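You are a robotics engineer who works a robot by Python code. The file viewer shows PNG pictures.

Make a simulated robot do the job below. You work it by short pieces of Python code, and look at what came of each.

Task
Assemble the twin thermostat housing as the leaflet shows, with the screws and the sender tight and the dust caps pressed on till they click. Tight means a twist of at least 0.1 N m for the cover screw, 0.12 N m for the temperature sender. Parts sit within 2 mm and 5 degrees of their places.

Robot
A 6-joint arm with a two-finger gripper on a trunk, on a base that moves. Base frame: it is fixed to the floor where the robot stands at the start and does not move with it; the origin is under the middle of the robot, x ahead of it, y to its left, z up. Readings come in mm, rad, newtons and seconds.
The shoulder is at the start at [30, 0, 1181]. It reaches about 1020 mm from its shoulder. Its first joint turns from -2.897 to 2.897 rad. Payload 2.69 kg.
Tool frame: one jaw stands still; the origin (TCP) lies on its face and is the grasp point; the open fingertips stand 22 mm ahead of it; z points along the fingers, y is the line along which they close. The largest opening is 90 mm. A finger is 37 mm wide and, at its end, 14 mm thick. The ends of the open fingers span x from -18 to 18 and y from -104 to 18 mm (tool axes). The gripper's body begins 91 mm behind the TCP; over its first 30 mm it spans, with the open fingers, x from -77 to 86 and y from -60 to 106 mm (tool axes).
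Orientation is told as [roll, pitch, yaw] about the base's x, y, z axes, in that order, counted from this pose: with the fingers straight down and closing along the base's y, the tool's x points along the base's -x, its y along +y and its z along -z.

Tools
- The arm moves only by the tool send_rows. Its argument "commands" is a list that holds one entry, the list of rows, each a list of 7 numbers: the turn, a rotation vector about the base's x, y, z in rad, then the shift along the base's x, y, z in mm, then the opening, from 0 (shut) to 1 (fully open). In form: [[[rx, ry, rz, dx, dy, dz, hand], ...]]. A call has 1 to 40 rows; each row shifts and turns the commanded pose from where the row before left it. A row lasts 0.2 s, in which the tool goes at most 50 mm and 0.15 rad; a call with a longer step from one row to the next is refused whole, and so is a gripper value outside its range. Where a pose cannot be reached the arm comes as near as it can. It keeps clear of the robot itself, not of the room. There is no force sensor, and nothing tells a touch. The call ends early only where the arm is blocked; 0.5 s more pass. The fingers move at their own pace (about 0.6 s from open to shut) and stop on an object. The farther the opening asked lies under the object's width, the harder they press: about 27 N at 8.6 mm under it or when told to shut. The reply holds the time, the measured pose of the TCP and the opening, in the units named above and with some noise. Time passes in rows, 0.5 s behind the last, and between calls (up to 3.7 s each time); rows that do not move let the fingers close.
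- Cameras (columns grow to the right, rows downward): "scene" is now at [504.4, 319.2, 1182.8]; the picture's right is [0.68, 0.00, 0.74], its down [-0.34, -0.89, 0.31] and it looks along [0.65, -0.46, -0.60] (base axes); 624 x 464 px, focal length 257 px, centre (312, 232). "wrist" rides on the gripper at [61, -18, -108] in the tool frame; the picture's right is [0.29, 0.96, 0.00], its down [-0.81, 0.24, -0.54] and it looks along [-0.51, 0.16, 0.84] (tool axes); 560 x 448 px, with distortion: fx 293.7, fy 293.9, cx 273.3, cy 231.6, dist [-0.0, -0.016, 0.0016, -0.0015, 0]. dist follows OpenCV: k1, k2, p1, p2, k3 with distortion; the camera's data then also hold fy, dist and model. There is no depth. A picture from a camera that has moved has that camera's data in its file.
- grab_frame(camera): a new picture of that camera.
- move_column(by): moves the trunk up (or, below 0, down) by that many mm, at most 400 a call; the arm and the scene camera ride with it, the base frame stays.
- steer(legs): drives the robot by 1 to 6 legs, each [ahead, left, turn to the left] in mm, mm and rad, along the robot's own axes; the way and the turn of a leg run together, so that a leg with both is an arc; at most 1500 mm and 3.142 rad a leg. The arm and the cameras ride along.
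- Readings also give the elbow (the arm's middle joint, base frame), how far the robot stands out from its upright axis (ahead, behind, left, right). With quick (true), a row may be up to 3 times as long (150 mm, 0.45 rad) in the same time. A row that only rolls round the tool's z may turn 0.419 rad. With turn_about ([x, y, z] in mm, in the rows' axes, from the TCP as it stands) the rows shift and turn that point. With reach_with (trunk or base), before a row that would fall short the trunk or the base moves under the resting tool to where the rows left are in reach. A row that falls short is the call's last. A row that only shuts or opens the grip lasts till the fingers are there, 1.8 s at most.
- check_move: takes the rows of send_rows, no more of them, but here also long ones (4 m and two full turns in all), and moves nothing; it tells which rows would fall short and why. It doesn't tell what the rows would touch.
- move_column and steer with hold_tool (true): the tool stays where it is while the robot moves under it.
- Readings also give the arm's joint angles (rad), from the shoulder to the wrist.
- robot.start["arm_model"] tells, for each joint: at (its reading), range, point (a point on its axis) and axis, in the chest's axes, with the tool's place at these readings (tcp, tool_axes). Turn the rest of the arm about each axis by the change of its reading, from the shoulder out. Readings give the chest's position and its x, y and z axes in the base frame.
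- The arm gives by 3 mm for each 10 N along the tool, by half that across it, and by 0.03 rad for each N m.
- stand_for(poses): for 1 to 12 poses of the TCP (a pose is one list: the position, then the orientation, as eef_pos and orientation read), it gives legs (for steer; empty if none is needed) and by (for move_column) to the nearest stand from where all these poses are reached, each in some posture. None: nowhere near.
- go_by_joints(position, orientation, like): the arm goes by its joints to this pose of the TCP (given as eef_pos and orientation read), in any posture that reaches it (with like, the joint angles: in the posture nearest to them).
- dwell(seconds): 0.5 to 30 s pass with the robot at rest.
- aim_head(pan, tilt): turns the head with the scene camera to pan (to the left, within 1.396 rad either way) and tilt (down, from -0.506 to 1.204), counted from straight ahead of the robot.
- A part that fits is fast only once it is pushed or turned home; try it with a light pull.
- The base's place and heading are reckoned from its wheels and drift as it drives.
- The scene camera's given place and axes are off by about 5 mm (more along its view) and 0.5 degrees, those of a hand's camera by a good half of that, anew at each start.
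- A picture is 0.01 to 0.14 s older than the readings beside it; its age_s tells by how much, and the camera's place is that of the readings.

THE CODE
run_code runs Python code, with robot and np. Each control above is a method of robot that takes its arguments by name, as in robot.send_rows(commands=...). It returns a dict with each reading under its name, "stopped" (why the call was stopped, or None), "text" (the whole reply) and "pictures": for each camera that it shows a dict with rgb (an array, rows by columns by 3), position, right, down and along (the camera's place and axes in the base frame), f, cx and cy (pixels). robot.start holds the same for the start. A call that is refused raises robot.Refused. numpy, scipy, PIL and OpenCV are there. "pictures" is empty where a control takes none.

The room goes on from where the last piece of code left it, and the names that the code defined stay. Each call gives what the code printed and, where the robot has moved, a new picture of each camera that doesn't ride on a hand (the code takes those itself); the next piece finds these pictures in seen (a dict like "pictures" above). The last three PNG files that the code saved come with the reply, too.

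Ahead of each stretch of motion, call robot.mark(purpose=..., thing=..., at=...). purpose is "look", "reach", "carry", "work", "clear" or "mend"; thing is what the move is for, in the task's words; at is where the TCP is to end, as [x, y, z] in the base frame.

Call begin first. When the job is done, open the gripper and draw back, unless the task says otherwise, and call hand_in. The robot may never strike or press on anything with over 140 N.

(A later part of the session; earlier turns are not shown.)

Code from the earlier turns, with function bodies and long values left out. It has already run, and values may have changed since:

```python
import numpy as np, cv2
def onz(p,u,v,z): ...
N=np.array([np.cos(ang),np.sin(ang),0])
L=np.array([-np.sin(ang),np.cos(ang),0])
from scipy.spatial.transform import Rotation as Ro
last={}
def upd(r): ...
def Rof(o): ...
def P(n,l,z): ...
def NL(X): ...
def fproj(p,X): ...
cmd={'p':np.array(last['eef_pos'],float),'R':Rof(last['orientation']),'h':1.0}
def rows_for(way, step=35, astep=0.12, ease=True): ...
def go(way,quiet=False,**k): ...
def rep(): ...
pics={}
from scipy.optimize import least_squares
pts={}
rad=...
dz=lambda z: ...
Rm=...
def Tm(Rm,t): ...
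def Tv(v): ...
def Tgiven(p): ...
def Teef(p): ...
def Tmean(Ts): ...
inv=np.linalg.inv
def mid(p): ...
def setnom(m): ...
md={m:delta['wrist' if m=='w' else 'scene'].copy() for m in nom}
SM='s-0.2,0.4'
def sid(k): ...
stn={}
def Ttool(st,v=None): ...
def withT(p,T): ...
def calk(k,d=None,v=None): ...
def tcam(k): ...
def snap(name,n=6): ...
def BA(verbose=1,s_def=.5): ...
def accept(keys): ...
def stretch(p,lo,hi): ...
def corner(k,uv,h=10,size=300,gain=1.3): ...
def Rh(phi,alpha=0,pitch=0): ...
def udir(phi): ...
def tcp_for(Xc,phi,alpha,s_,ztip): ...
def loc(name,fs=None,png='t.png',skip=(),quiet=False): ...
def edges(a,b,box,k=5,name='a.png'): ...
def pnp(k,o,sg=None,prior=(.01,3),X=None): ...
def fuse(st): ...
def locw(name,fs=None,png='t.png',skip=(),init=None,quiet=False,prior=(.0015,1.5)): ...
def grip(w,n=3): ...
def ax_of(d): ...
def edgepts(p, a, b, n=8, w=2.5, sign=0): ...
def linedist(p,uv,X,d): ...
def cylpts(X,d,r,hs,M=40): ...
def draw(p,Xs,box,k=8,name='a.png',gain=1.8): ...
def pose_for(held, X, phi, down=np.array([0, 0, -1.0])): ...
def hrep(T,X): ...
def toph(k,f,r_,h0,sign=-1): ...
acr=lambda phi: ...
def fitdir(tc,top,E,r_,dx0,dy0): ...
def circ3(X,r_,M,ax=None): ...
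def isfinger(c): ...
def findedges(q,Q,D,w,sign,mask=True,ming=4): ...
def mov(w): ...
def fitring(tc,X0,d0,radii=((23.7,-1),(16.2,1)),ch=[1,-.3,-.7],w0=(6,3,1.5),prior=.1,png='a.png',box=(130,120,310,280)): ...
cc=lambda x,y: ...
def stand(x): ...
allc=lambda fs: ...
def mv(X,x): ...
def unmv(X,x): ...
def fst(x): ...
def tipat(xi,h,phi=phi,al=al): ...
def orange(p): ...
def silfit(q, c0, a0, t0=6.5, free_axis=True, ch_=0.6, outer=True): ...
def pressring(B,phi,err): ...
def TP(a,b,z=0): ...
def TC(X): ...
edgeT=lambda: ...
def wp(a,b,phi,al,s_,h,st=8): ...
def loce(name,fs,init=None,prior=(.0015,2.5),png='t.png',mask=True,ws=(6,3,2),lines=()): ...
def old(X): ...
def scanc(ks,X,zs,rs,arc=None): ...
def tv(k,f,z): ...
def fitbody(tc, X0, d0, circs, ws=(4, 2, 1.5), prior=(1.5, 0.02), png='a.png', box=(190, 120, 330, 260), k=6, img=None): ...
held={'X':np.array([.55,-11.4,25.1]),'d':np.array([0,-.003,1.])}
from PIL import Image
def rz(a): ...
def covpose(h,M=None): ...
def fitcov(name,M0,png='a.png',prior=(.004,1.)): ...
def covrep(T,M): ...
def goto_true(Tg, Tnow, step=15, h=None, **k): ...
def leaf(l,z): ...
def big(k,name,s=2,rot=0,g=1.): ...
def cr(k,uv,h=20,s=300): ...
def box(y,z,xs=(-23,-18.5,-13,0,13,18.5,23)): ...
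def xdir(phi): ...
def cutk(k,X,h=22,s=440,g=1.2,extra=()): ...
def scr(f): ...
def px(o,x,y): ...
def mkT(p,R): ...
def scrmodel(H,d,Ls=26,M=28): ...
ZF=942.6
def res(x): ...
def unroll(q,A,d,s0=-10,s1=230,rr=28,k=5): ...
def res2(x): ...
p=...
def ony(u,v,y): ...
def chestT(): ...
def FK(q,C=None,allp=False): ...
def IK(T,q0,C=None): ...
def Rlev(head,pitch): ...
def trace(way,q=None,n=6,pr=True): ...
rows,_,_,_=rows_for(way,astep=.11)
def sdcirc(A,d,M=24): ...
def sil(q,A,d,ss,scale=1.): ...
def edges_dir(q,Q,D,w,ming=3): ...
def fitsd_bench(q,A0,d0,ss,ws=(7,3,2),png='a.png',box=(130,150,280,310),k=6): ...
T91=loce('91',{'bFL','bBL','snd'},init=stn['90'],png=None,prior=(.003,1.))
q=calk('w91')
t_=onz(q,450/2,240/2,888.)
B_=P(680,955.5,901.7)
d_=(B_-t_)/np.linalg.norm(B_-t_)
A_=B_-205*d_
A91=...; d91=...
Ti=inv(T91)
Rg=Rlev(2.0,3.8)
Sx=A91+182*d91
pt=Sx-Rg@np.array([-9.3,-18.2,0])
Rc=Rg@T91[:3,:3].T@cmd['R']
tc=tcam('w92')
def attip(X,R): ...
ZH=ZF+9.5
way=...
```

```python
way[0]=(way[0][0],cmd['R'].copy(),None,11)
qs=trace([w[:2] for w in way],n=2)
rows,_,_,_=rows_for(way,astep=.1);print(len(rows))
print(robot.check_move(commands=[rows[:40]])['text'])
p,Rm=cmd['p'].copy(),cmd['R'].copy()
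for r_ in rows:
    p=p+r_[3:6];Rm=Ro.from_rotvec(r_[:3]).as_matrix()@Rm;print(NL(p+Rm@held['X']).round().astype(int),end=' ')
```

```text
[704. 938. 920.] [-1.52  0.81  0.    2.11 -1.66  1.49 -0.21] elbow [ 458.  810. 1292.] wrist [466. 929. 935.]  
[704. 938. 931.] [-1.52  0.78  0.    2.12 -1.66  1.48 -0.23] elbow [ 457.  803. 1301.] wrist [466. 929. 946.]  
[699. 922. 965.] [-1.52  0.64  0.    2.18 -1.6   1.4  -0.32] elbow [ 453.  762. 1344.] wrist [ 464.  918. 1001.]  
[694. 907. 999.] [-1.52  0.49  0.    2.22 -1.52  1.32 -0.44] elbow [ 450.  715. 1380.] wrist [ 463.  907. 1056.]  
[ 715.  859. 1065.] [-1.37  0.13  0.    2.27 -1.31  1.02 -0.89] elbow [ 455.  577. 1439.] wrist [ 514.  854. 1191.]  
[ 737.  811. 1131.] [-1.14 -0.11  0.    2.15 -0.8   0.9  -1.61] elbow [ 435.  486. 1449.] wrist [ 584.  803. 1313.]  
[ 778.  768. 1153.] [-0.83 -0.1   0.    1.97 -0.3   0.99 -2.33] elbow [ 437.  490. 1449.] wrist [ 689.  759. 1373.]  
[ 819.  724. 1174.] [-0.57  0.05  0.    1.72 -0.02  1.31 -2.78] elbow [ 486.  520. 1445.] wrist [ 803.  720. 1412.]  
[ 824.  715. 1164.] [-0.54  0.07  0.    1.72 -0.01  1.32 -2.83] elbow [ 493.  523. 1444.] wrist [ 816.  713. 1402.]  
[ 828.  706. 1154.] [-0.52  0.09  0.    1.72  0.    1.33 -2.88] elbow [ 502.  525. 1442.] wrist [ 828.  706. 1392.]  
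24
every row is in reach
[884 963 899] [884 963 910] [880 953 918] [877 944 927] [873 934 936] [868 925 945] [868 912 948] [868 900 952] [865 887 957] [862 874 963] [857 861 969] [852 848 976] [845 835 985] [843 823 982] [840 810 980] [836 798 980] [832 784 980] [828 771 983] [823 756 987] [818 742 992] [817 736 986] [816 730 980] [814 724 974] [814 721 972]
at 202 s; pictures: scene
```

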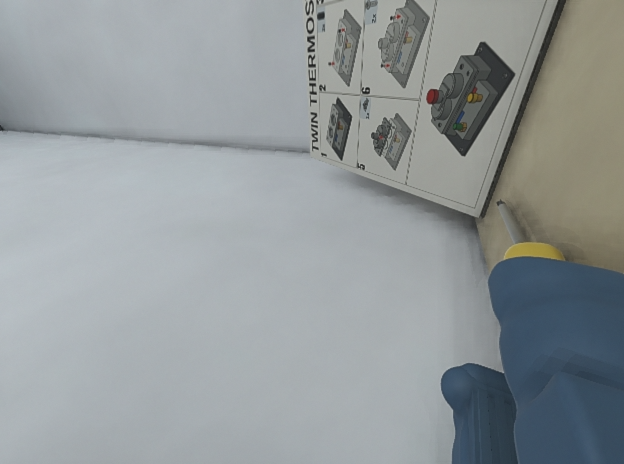

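```python
robot.mark(purpose='carry',thing='screwdriver',at=[float(x) for x in way[-1][0]-dz(20)])
go(way,astep=.1)
snap('93',10)
big('w93','a.png');big('s93','b.png')
```

```text
t 206.8 nl [ 827.3  703.8 1154.8] err [-0.8 -2.2  0.7] rot err [-0.0003 -0.004  -0.0001] w 32.6 q [-0.518, 0.07, 0.0, 1.737, 0.0, 1.33, -2.878] chest z 1040.8 None
at 207 s; pictures: scene, a.png, b.png
```

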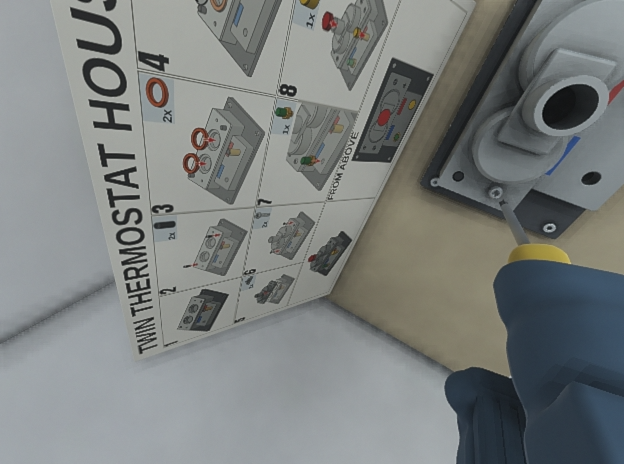

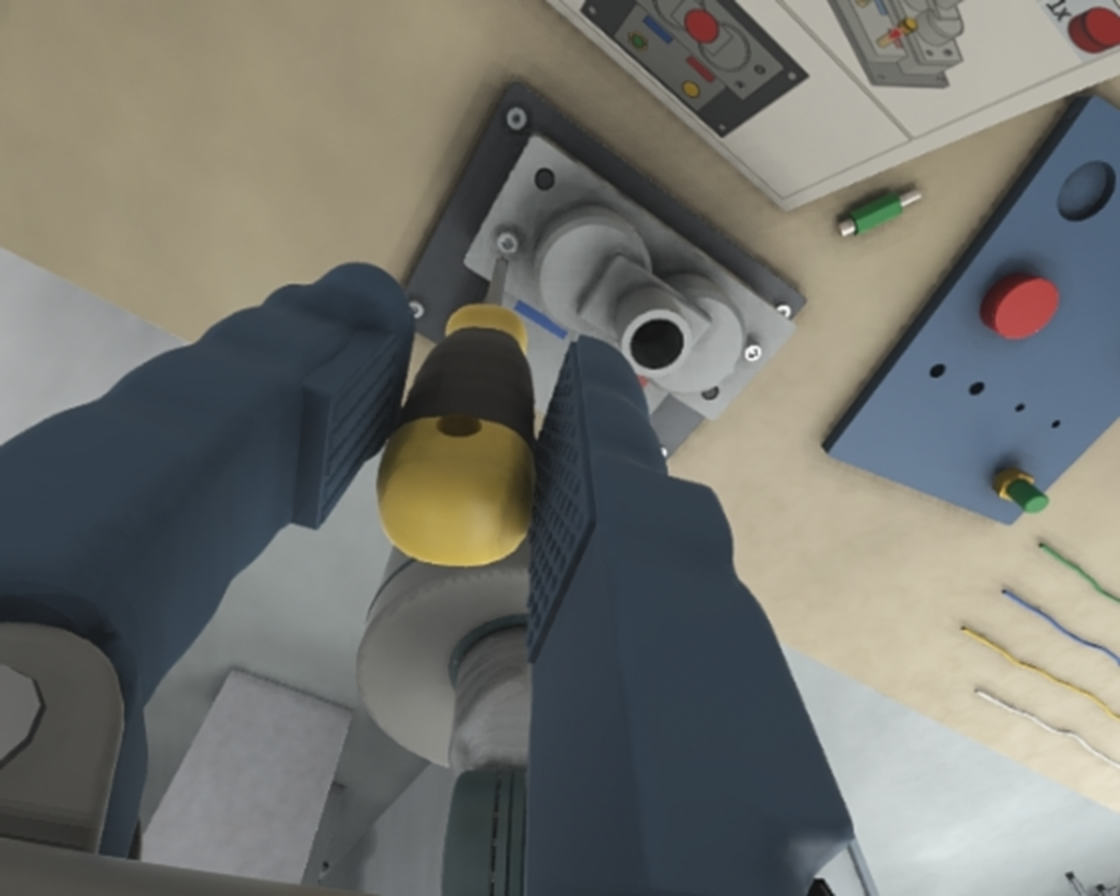

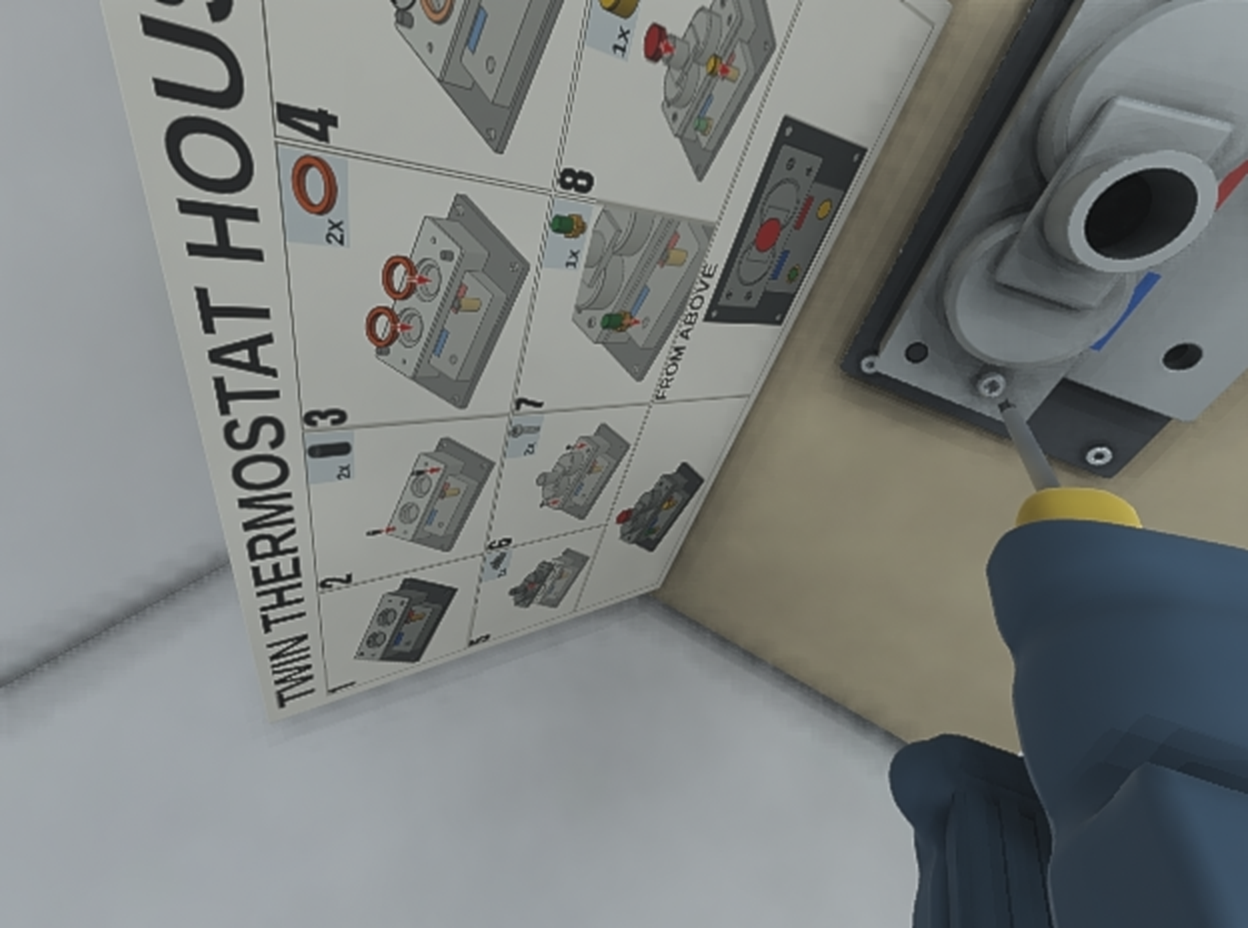

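```python
pts['cdR']=np.r_[pts['dowR'][:2],ZF];rad['cdR']=(5,1)
pts['spo']=pts['spig']-dz(.3);rad['spo']=(15.7,-1)
T93=loce('93',{'bBL','cdL','spig','cdR'},init=np.r_[0,0,0,P(-1,-.5,0)-P(0,0,0)],png='a.png',mask=False,prior=(.002,2))
def calhead(names,fs,ws=(6,3,2),prior=(.01,3)):
    m=mid(pics['s'+names[0]]);v=md[m].copy();v0=md[SM].copy()
    for w in ws:
        S=[]
        for nm in names:
            q=calk('s'+nm,v)
            for f in fs:
                Q,D=circ3(pts[f],rad[f][0],int(np.clip(rad[f][0]*4,20,50)));E,nn,ok=findedges(q,Q,D,w,rad[f][1],False)
                if ok.sum()>.4*len(Q): S.append((nm,Q[ok],E[ok],nn[ok]))
        c=.5 if w<4 else 1.5
        raw=lambda v:np.concatenate([((fproj(calk('s'+nm,v),Q)-E)*nn).sum(1) for nm,Q,E,nn in S])
        def res(v):
            r_=raw(v);return np.r_[np.sign(r_)*c*np.sqrt(np.log1p((r_/c)**2))/.5,(v-v0)/np.r_[[prior[0]]*3,[prior[1]]*3]]
        v=least_squares(res,v,x_scale=np.r_[[.001]*3,[.3]*3]).x
    md[m]=v;print('head cal',v.round(4),'med',np.median(np.abs(raw(v))).round(2),len(S))
    draw(calk('s'+names[-1]),[np.vstack([s[1] for s in S if s[0]==names[-1]])],(400,0,624,260),4,'b.png',1.4)
print(md[SM].round(4))
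calhead(['93'],{'bFL','cdL','spig','snd','bBL'})
```

```text
loce 93 {'bBL': 20, 'cdL': 20, 'cdR': 20, 'spig': 47} med px 0.12 inl 0.95 corr [-0.0006 -0.0015 -0.0007] [-0.81 -2.47  0.46] 
  tcp [ 826.49  701.29 1155.26] vs cmd [-1.57 -4.69  1.16] [-0.0009 -0.0055 -0.0008]
[ 0.0082 -0.002  -0.0006 -1.3833 -0.4613  5.5606]
head cal [ 0.005  -0.0019 -0.0022  0.0637  0.9744  9.3341] med 0.11 5
at 207 s; pictures: a.png, b.png
```

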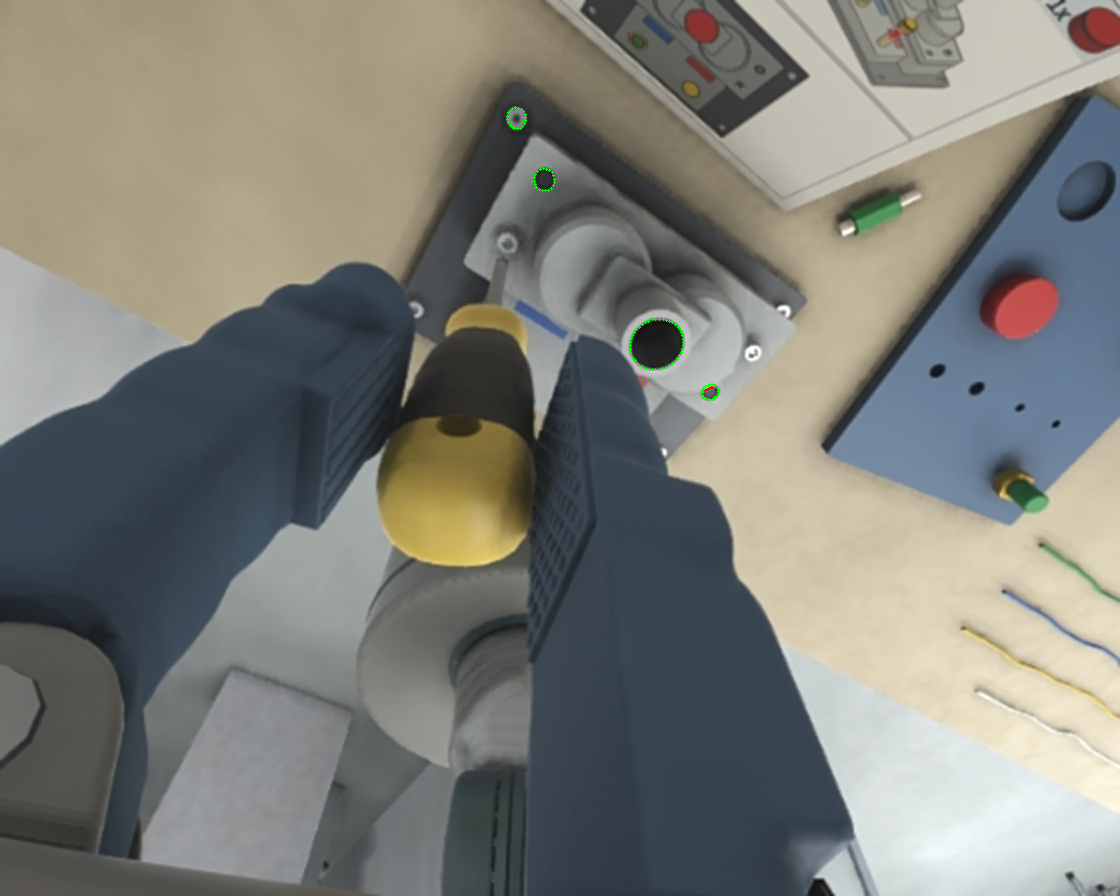

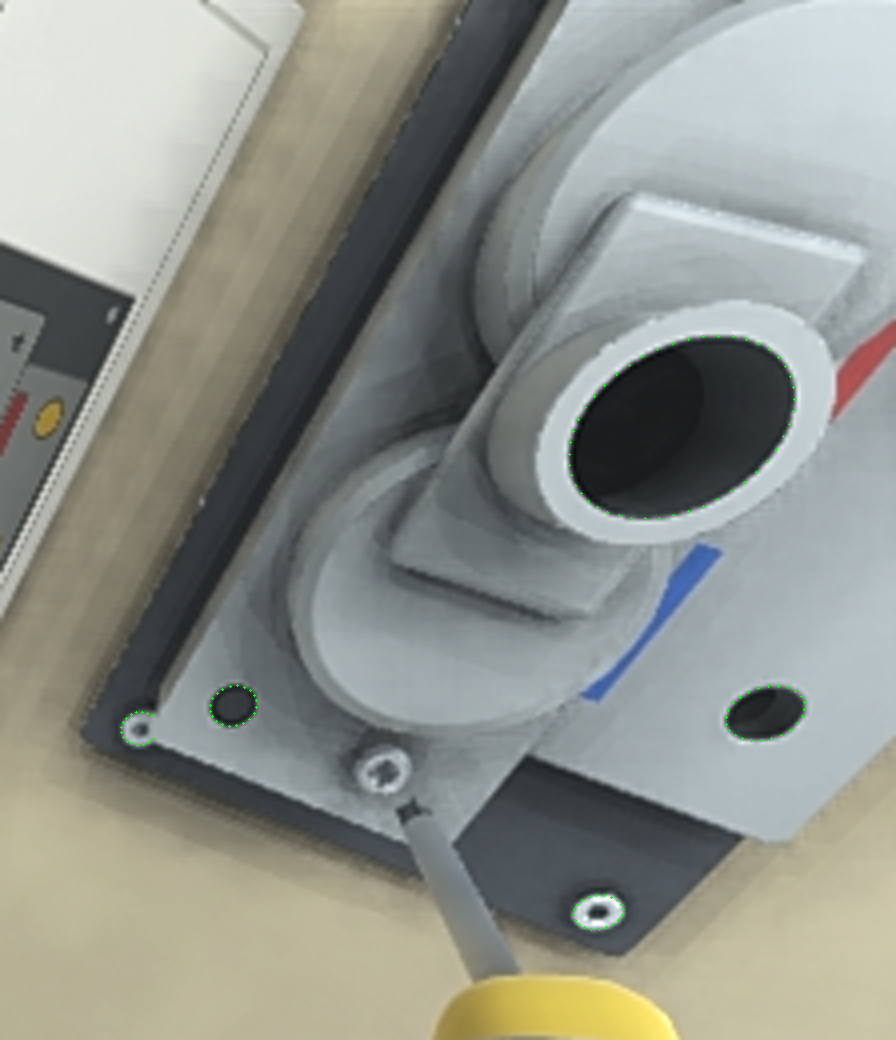

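```python
def fitsd_hand(names,X0,d0,ws=(5,2.5,1.8),useh=True):
    x=np.r_[X0[:2],d0[:2]/d0[2]];z0=X0[2]
    def mk(x):
        d=np.r_[x[2:4],1];d/=np.linalg.norm(d);return np.r_[x[:2],z0],-d
    sets=[]
    for nm in names:
        sets.append((tcam('w'+nm),np.arange(16,70,3.),1))
        sets.append((tcam('s'+nm),np.arange(16,80,3.),1))
        if useh: sets.append((tcam('w'+nm),np.arange(142,160,3.),1.04))
    for w in ws:
        S=[(q,ss,sc,*edges_dir(q,*sil(q,*mk(x),ss,sc),w,2.)) for q,ss,sc in sets]
        f=lambda x:np.concatenate([((fproj(q,sil(q,*mk(x),ss,sc)[0])-E)*nn).sum(1)[ok]*(1 if sc==1 else .3) for q,ss,sc,E,nn,ok in S])
        so=least_squares(lambda x:np.r_[f(x),(x[2:]-d0[:2]/d0[2])/.05],x,loss='cauchy',f_scale=.4);x=so.x
    A,d=mk(x);print('driver tip',A.round(2),'dir',(-d).round(4),'at grip',(A+d*z0).round(2),'med',np.median(np.abs(f(x))).round(2))
    return A,-d
Xs,ds=fitsd_hand(['93'],held['X'],held['d'])
Xs2,ds2=fitsd_hand(['92'],held['X'],held['d'])
def tipviews(nm,X=None,d=None,h=14,s=560,extra=None,g=1.3):
    X=held['X'] if X is None else X;d=held['d'] if d is None else d;T=Ttool(nm);Xw=(T@[*X,1])[:3];dw=T[:3,:3]@d;out=[]
    for c in 'ws':
        ex=[(np.array([Xw]),(255,0,0)),(sil(calk(c+nm),Xw,-dw,np.arange(5,45,5.))[0],(0,255,255))]+(extra or [])
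        out.append(cutk(c+nm,Xw+dw*6,h,s,g,ex))
    return np.hstack(out)
stn.setdefault('92',np.zeros(6))
SH=np.r_[pts['hL'][:2],ZH]
Image.fromarray(np.vstack([tipviews('93',Xs,ds,extra=[(circ3(SH,4.4,16)[0],(0,255,0))]),tipviews('92',Xs,ds)])).save('a.png')
```

```text
driver tip [-12.72 -20.23 182.  ] dir [ 0.0149 -0.011   0.9998] at grip [-15.44 -18.23   0.03] med 0.19
driver tip [-11.16 -20.76 182.  ] dir [ 0.0104 -0.0159  0.9998] at grip [-13.06 -17.86   0.03] med 0.3
at 207 s; pictures: a.png
```

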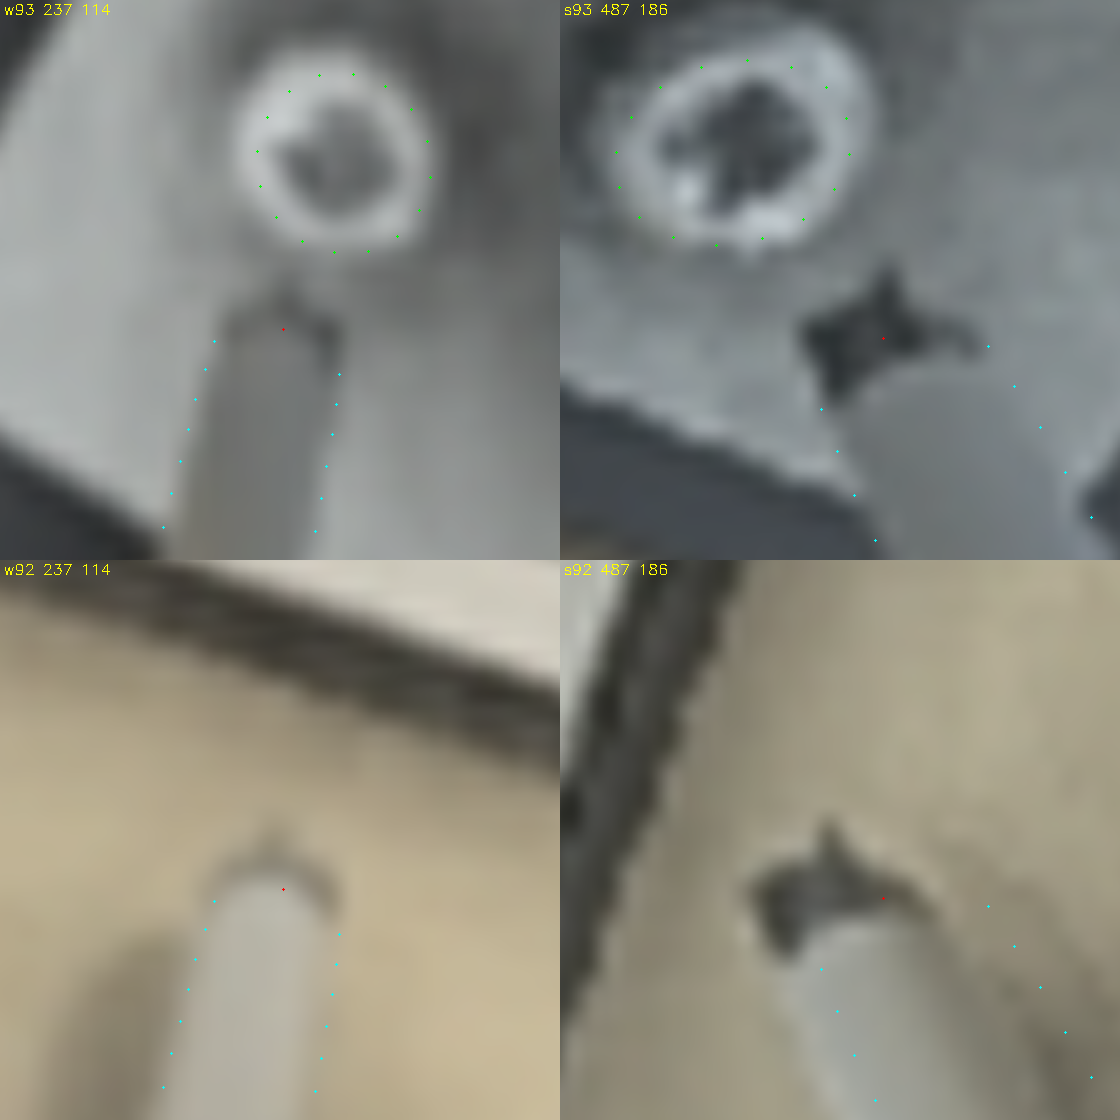

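```python
def orthos(k,X,h=8,s=360):
    q=calk(k);t=(np.arange(s)+.5)/s*2*h-h;ll,nn=np.meshgrid(-t,-t)
    uv=fproj(q,X+nn.reshape(-1,1)*N+ll.reshape(-1,1)*L).astype(np.float32)
    im=cv2.remap(q['rgb'].astype(np.float32),uv[:,0].reshape(s,s),uv[:,1].reshape(s,s),cv2.INTER_CUBIC)
    lo,hi=np.percentile(im,[1,99]);im=np.clip((im-lo)/(hi-lo)*255,0,255).astype(np.uint8)
    cv2.circle(im,(s//2,s//2),2,(255,0,0),-1);cv2.putText(im,k,(3,14),0,.5,(255,255,0),1);return im
SR=np.r_[pts['hR'][:2],ZH]
Image.fromarray(np.vstack([np.hstack([orthos(k,SH) for k in ('w88','w93','s93')]),np.hstack([orthos(k,SR) for k in ('w81','w93','s82')])])).save('a.png')
```

```text
at 207 s; pictures: a.png
```

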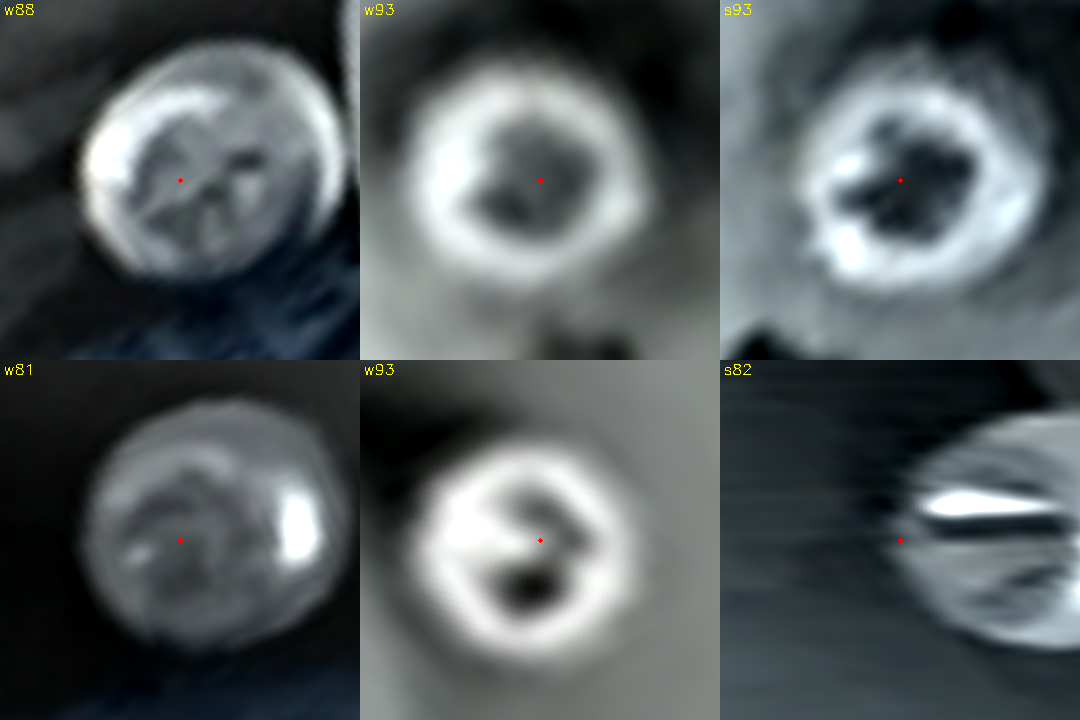

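```python
d=np.array([-.008,-.012,1]);d/=np.linalg.norm(d)
held.update(X=np.array([-12.7,-20.2,182.]),d=d)
SH=np.r_[pts['hL'][:2],951.8]
b=hrep(T93,SH)
pt,Rt=pose_for(held,SH+dz(2.5),198)
print(Ro.from_matrix(Rt@T93[:3,:3].T).as_rotvec())
robot.mark(purpose='work',thing='cover screw',at=[float(x) for x in pt-dz(6)])
goto_true(mkT(pt,Rt),T93,step=6)
fsD={'bBL','cdL','spig','cdR','bFL','bFR','bBR','snd','stub'}
def look(nm,tgt,prev,fs=None,n=8,fit=False,png='a.png'):
    snap(nm,n)
    T=loce(nm,fs or fsD,init=stn[prev],png='t.png',mask=True,prior=(.002,2))
    b=hrep(T,tgt)
    Image.fromarray(tipviews(nm,extra=[(circ3(tgt,4.4,16)[0],(0,255,0))])).save(png)
    return T,b
T94,b=look('94',SH,'93')
```

```text
held point - target [-3.7  -0.04 21.38] axis [-0.005  0.011 -1.   ]
[-0.01158034 -0.00195164  0.07059391]
t 208.3 nl [ 832.   708.2 1135.5] err [ 0.1 -0.9  0. ] rot err [ 0.0035  0.0034 -0.0027] w 32.6 q [-0.525, 0.094, 0.0, 1.758, -0.009, 1.292, -2.937] chest z 1040.8 None
loce 94 {'bBL': 20, 'bBR': 13, 'cdL': 20, 'cdR': 17, 'spig': 35} med px 0.13 inl 0.92 corr [-0.0012 -0.0017  0.0009] [-1.43 -2.93  0.6 ] 
  tcp [ 830.52  705.22 1136.1 ] vs cmd [-1.31 -3.84  0.63] [ 0.0023  0.0017 -0.0019]
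held point - target [-1.14  0.95  2.11] axis [-0.008  0.    -1.   ]
at 208 s; pictures: scene, t.png, a.png
```

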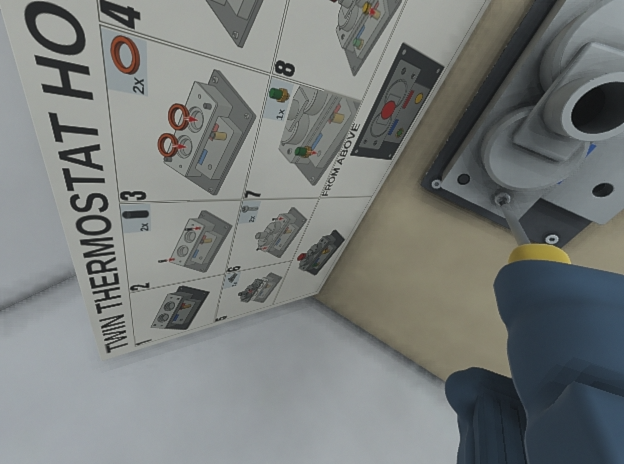

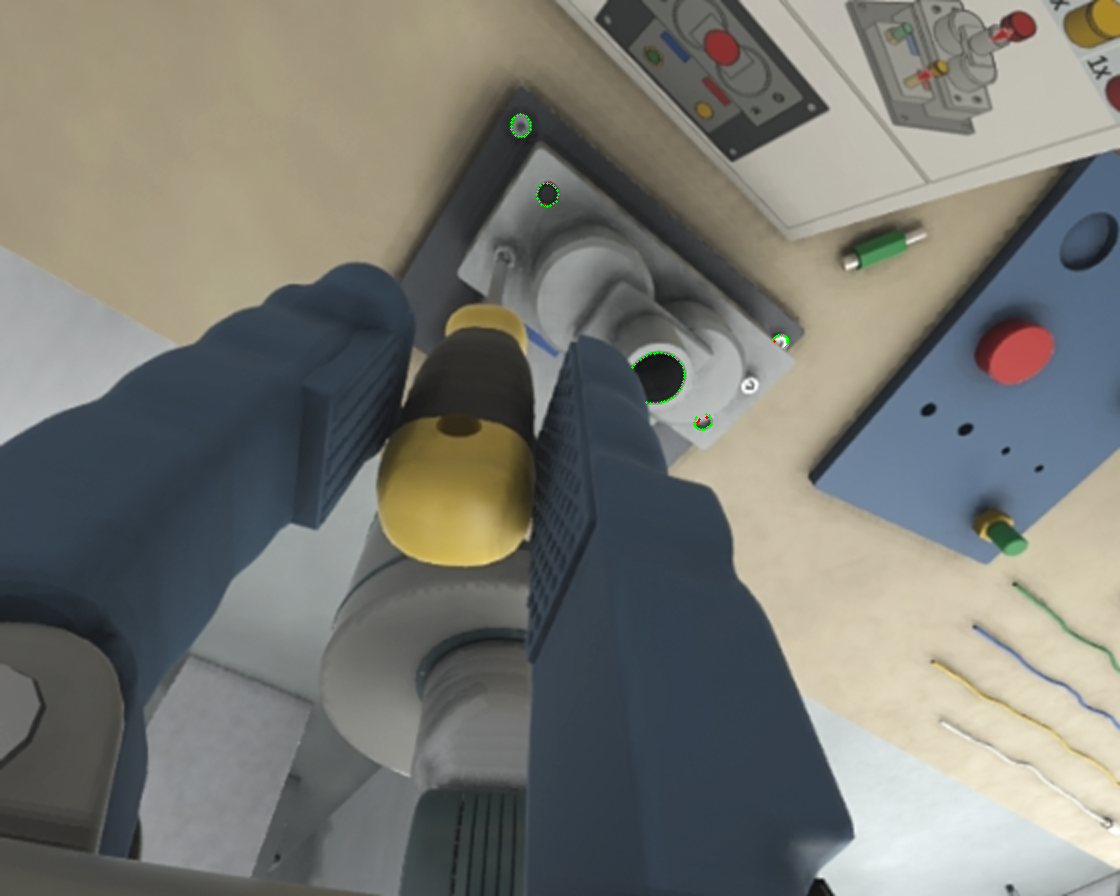

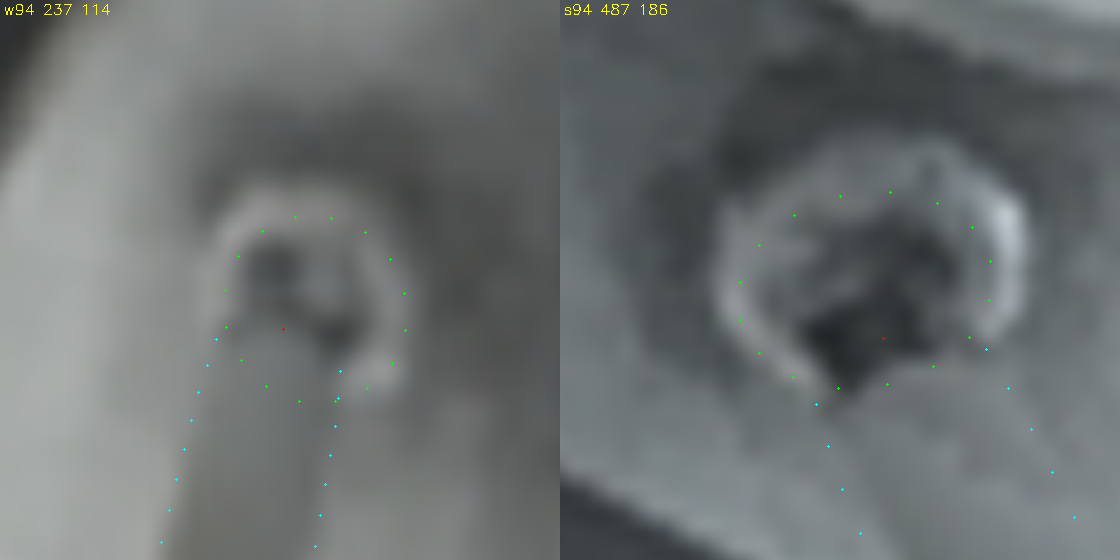

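```python
p1=cmd['p']-b*np.array([1,1,0])
go([(p1-dz(.7),None,None),(p1-dz(7.5),None,None,2.3)],ease=False)
T95,b=look('95',SH,'94')
```

```text
t 209.6 nl [ 832.6  706.1 1134.8] err [-0.3 -2.   6.8] rot err [ 0.0095  0.0074 -0.0008] w 32.6 q [-0.518, 0.099, 0.0, 1.758, -0.003, 1.288, -2.946] chest z 1040.9 None
loce 95 {'bBL': 20, 'bBR': 13, 'cdL': 20, 'cdR': 17, 'spig': 33} med px 0.19 inl 0.90 corr [-0.0015 -0.003  -0.0012] [-0.25 -2.68 -0.37] 
  tcp [ 832.39  703.38 1134.43] vs cmd [-0.58 -4.72  6.46] [ 0.0081  0.0043 -0.002 ]
held point - target [-0.06 -0.04  0.58] axis [-0.012  0.005 -1.   ]
at 210 s; pictures: scene, t.png, a.png
```

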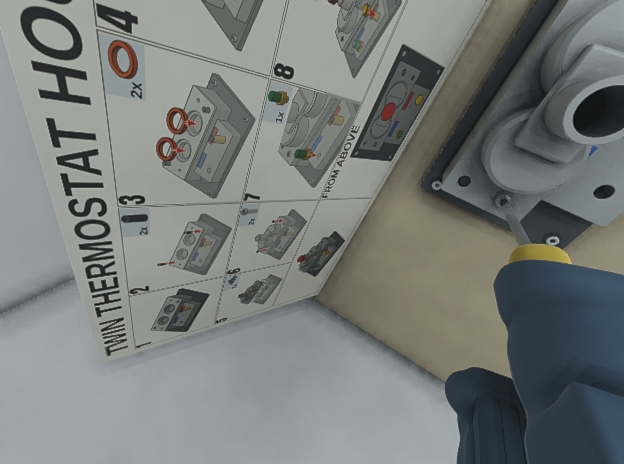

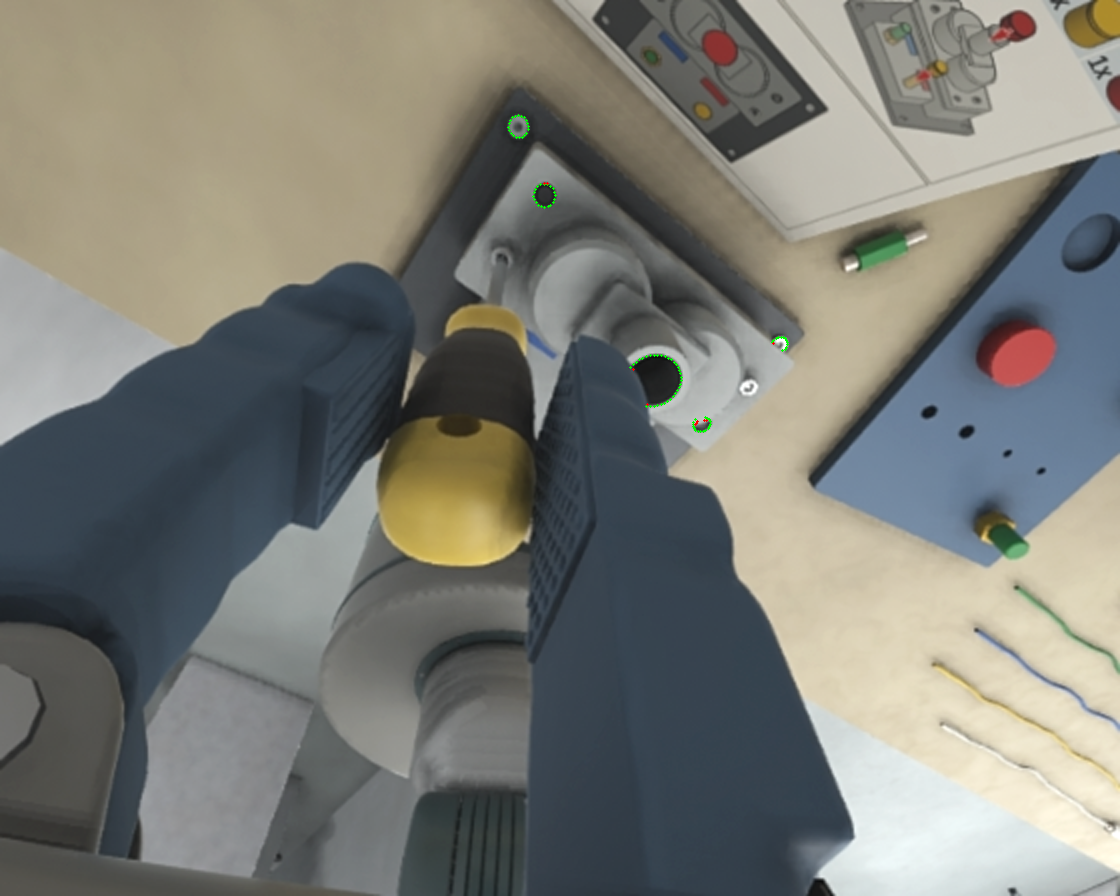

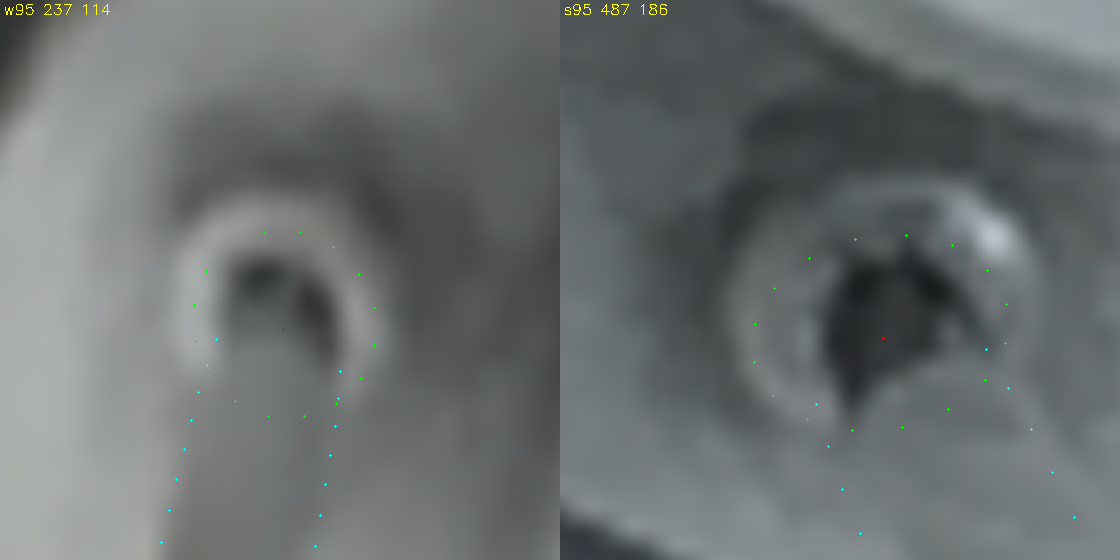

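```python
XR=held['X']+[0,1.6,0]
def turnrows(deg,dzz=0,step=.147,X=None,pre=None,ease=True):
    X=XR if X is None else X
    a=np.radians(deg);n=int(np.ceil(abs(a)/step-1e-6));w=np.ones(n)
    if ease and n>=3: w=np.r_[.5,w[:-1],.5] if n*step-abs(a)>=0 else np.r_[.5,w,.5]
    w=w/w.sum();p,Rm=cmd['p'].copy(),cmd['R'].copy();c=p+Rm@X;rows=[]
    for i,x in enumerate(w):
        Rz_=Ro.from_rotvec([0,0,a*x]).as_matrix();Rm=Rz_@Rm;c=c+dz(dzz*x)+(pre if (pre is not None and i==0) else 0);p2=c-Rm@X
        rows.append([0.,0.,float(a*x),*map(float,p2-p),cmd['h']]);p=p2
    return rows,p,Rm
def turn(deg,dzz=0,quick=False,**k):
    rows,p,Rm=turnrows(deg,dzz,**k)
    for i in range(0,len(rows),40):
        r=upd(robot.send_rows(commands=[rows[i:i+40]],**({'quick':True} if quick else {})))
        if r['stopped']: print('STOPPED',r['stopped']);break
    cmd.update(p=p,R=Rm);rep()
    print('  tip by reading',NL(np.array(last['eef_pos'])+Rof(last['orientation'])@XR).round(1),'cmd',NL(p+Rm@XR).round(1),'phi %.1f'%phinow())
def phinow():
    x=NL(cmd['R'][:,0]);return (np.degrees(np.arctan2(x[1],x[0]))+180)%360
print(NL(np.array(last['eef_pos'])+Rof(last['orientation'])@XR).round(1),NL(cmd['p']+cmd['R']@XR).round(1))
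turn(-110,-.3,pre=dz(2.3))
T96,b=look('96',SH,'95')
```

```text
[814.1 719.2 952.8] [816.2 720.  945.7]
t 213.0 nl [ 798.5  706.5 1133.7] err [-0.8 -1.8  3.7] rot err [0.0044 0.0021 0.0071] w 31.7 q [-0.552, 0.033, 0.0, 1.838, 0.009, 1.283, -1.004] chest z 1040.8 None
  tip by reading [814.7 719.  951.5] cmd [816.2 720.  947.7] phi 88.0
loce 96 {'bBL': 9, 'bFL': 20, 'cdL': 20, 'snd': 24, 'spig': 47, 'stub': 22} med px 0.12 inl 0.99 corr [-0.001  -0.0005  0.0004] [-2.25 -1.23 -1.13] 
  tcp [ 796.22  705.31 1132.57] vs cmd [-3.07 -3.    2.6 ] [0.0034 0.0016 0.0075]
held point - target [ 0.17 -0.46 -1.5 ] axis [-0.002  0.008 -1.   ]
at 213 s; pictures: scene, t.png, a.png
```

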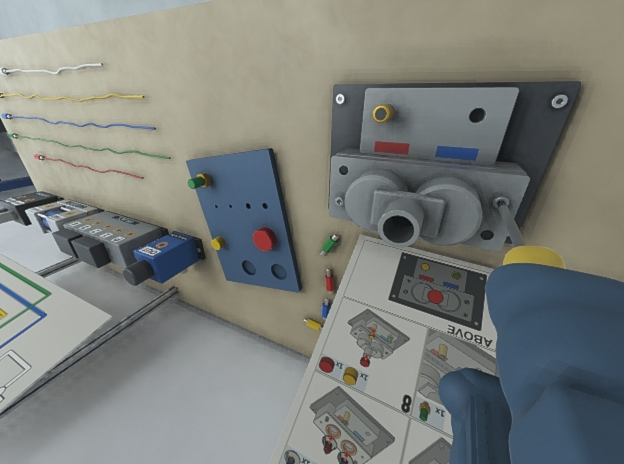

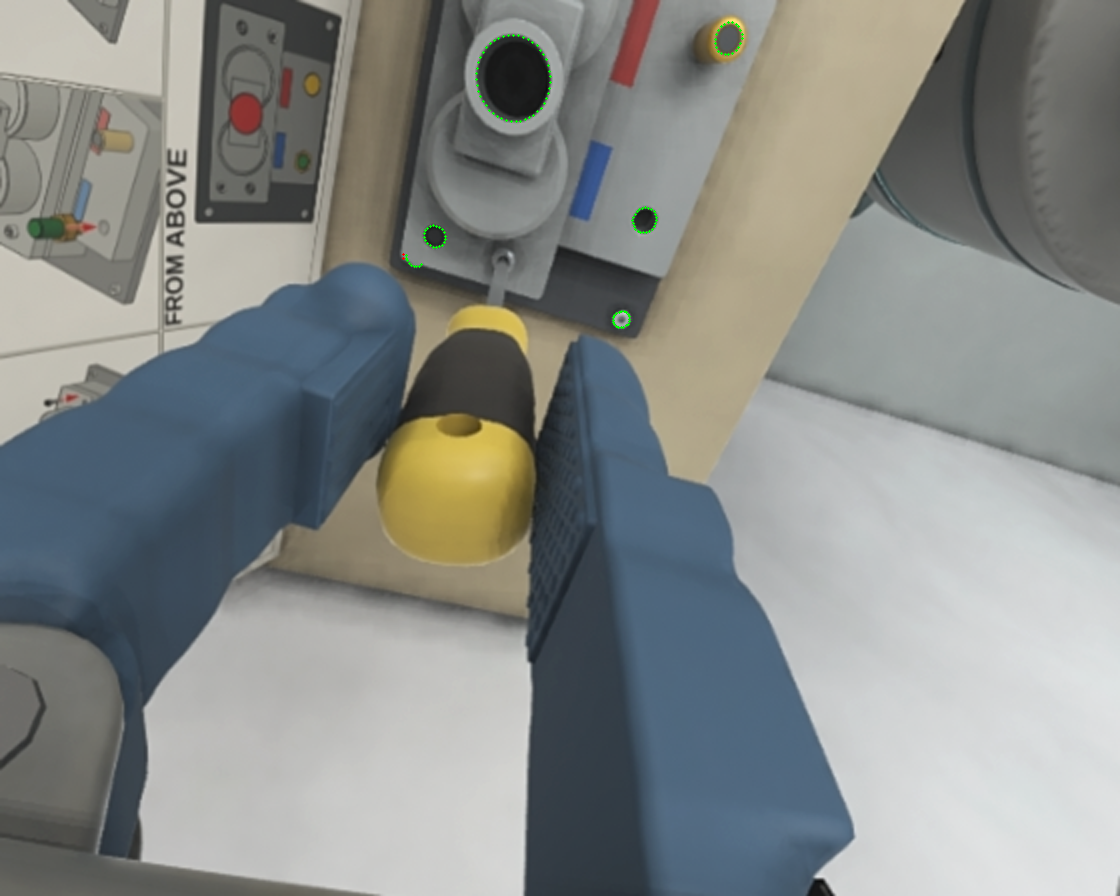

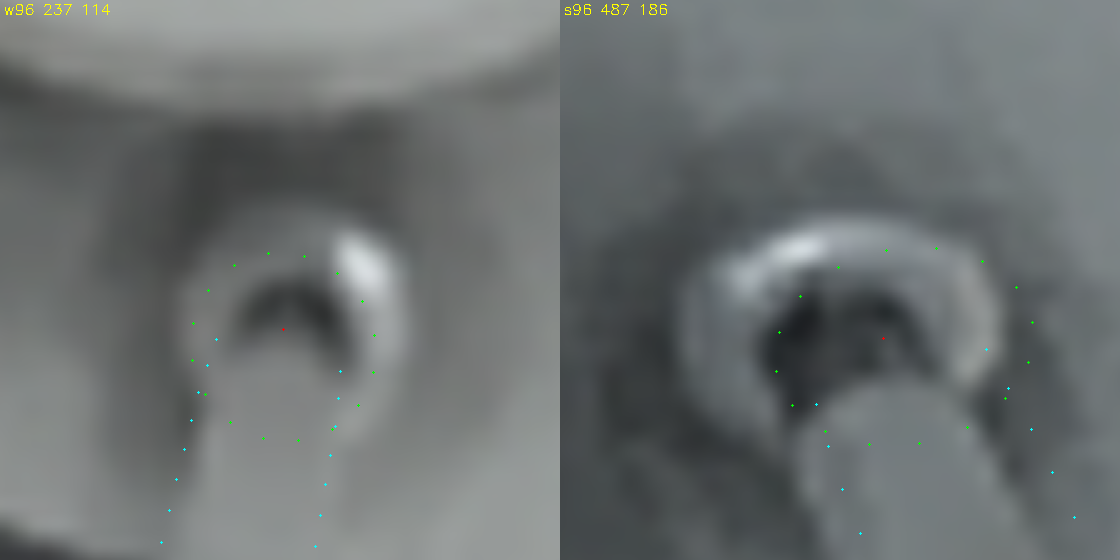

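```python
turn(-222,-1.5)
T97,b=look('97',SH,'96')
```

```text
t 219.1 nl [ 836.4  716.1 1131.5] err [-0.2 -1.2  3. ] rot err [0.0072 0.0088 0.0037] w 31.7 q [-0.532, 0.117, 0.0, 1.742, -0.002, 1.285, 2.859] chest z 1040.8 None
  tip by reading [814.  719.4 949.5] cmd [816.2 720.  946.2] phi 226.0
loce 97 {'bBL': 20, 'bBR': 9, 'bFL': 16, 'bFR': 5, 'cdL': 20, 'snd': 15} med px 0.14 inl 0.94 corr [-0.0003 -0.0005 -0.0016] [-0.38 -2.23  0.7 ] 
  tcp [ 835.99  713.91 1132.2 ] vs cmd [-0.61 -3.46  3.73] [0.0069 0.0083 0.0022]
held point - target [-1.39  0.29 -1.61] axis [-0.014  0.    -1.   ]
at 219 s; pictures: scene, t.png, a.png
```

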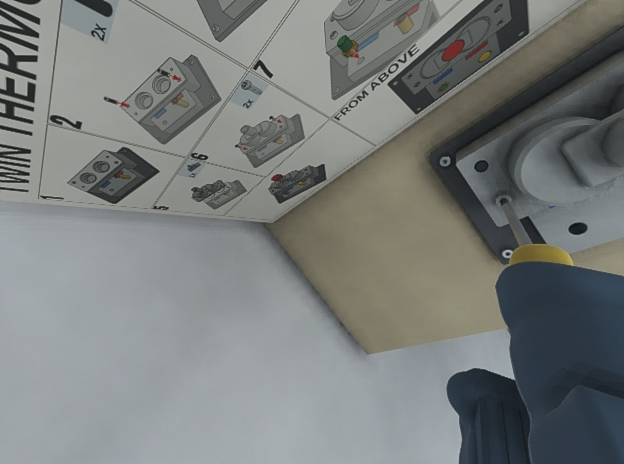

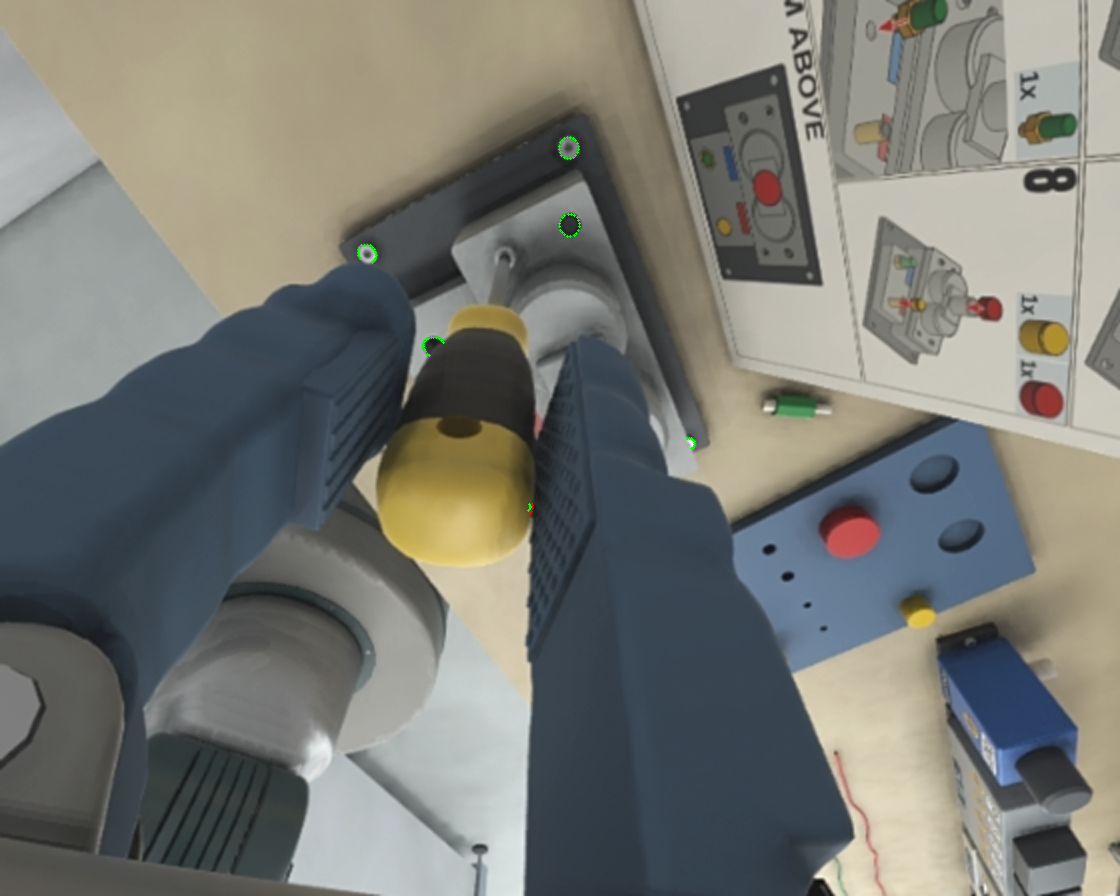

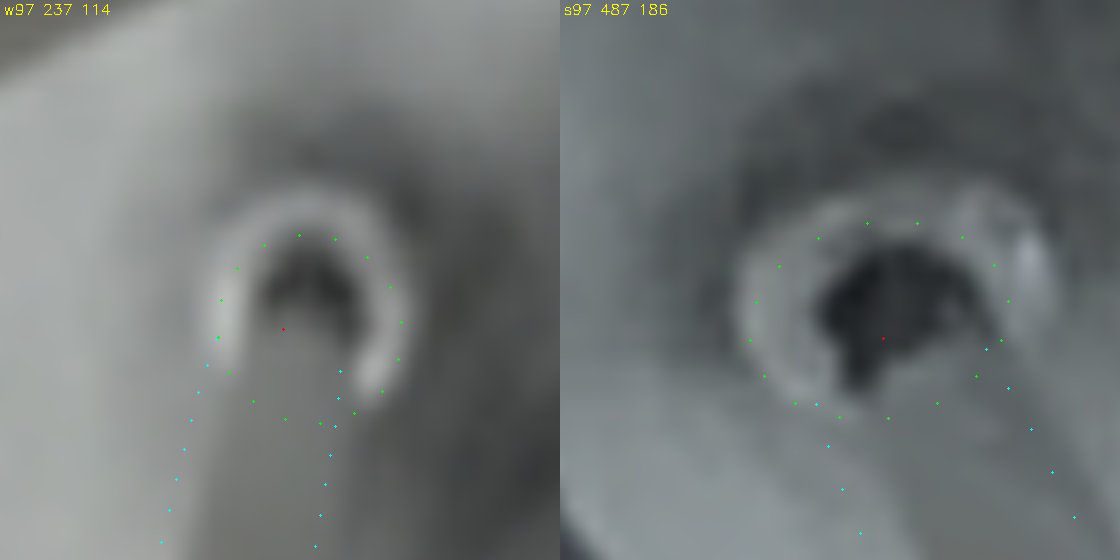

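```python
def rewind(deg,lift,dxy=None):
    p0=cmd['p'].copy();cmd['p']=p0+dz(lift)
    rows,p,Rm=turnrows(deg,0,step=.29,pre=dxy)
    rows=[[0,0,0,0,0,lift*.6,cmd['h']],[0,0,0,0,0,lift*.4,cmd['h']],[0,0,0,0,0,0,cmd['h']]]+rows
    r=upd(robot.send_rows(commands=[rows],quick=True))
    if r['stopped']: print('STOPPED',r['stopped'])
    cmd.update(p=p,R=Rm);rep()
    print('  tip by reading',NL(np.array(last['eef_pos'])+Rof(last['orientation'])@XR).round(1),'cmd',NL(p+Rm@XR).round(1),'phi %.1f'%phinow())
rewind(272,9.5)
SH1=np.r_[pts['hL'][:2],949.8]
T98,b=look('98',SH1,'96')
```

```text
t 223.6 nl [ 812.6  697.2 1137.7] err [-1.7 -2.3 -0.3] rot err [0.0004 0.0042 0.0004] w 31.7 q [-0.524, 0.049, 0.0, 1.806, -0.005, 1.299, -1.894] chest z 1040.8 None
  tip by reading [813.8 717.5 955.4] cmd [816.2 720.  955.7] phi 138.0
loce 98 {'bBL': 17, 'bFR': 20, 'cdL': 20, 'cdR': 20, 'snd': 23, 'spig': 47, 'stub': 22} med px 0.15 inl 1.00 corr [-0.0017 -0.003  -0.0013] [-1.56 -1.61  0.25] 
  tcp [ 811.05  695.61 1137.95] vs cmd [-3.23 -3.92 -0.02] [-0.0014  0.0013 -0.0009]
held point - target [-0.08 -1.07  5.86] axis [-0.005  0.002 -1.   ]
at 224 s; pictures: scene, t.png, a.png
```

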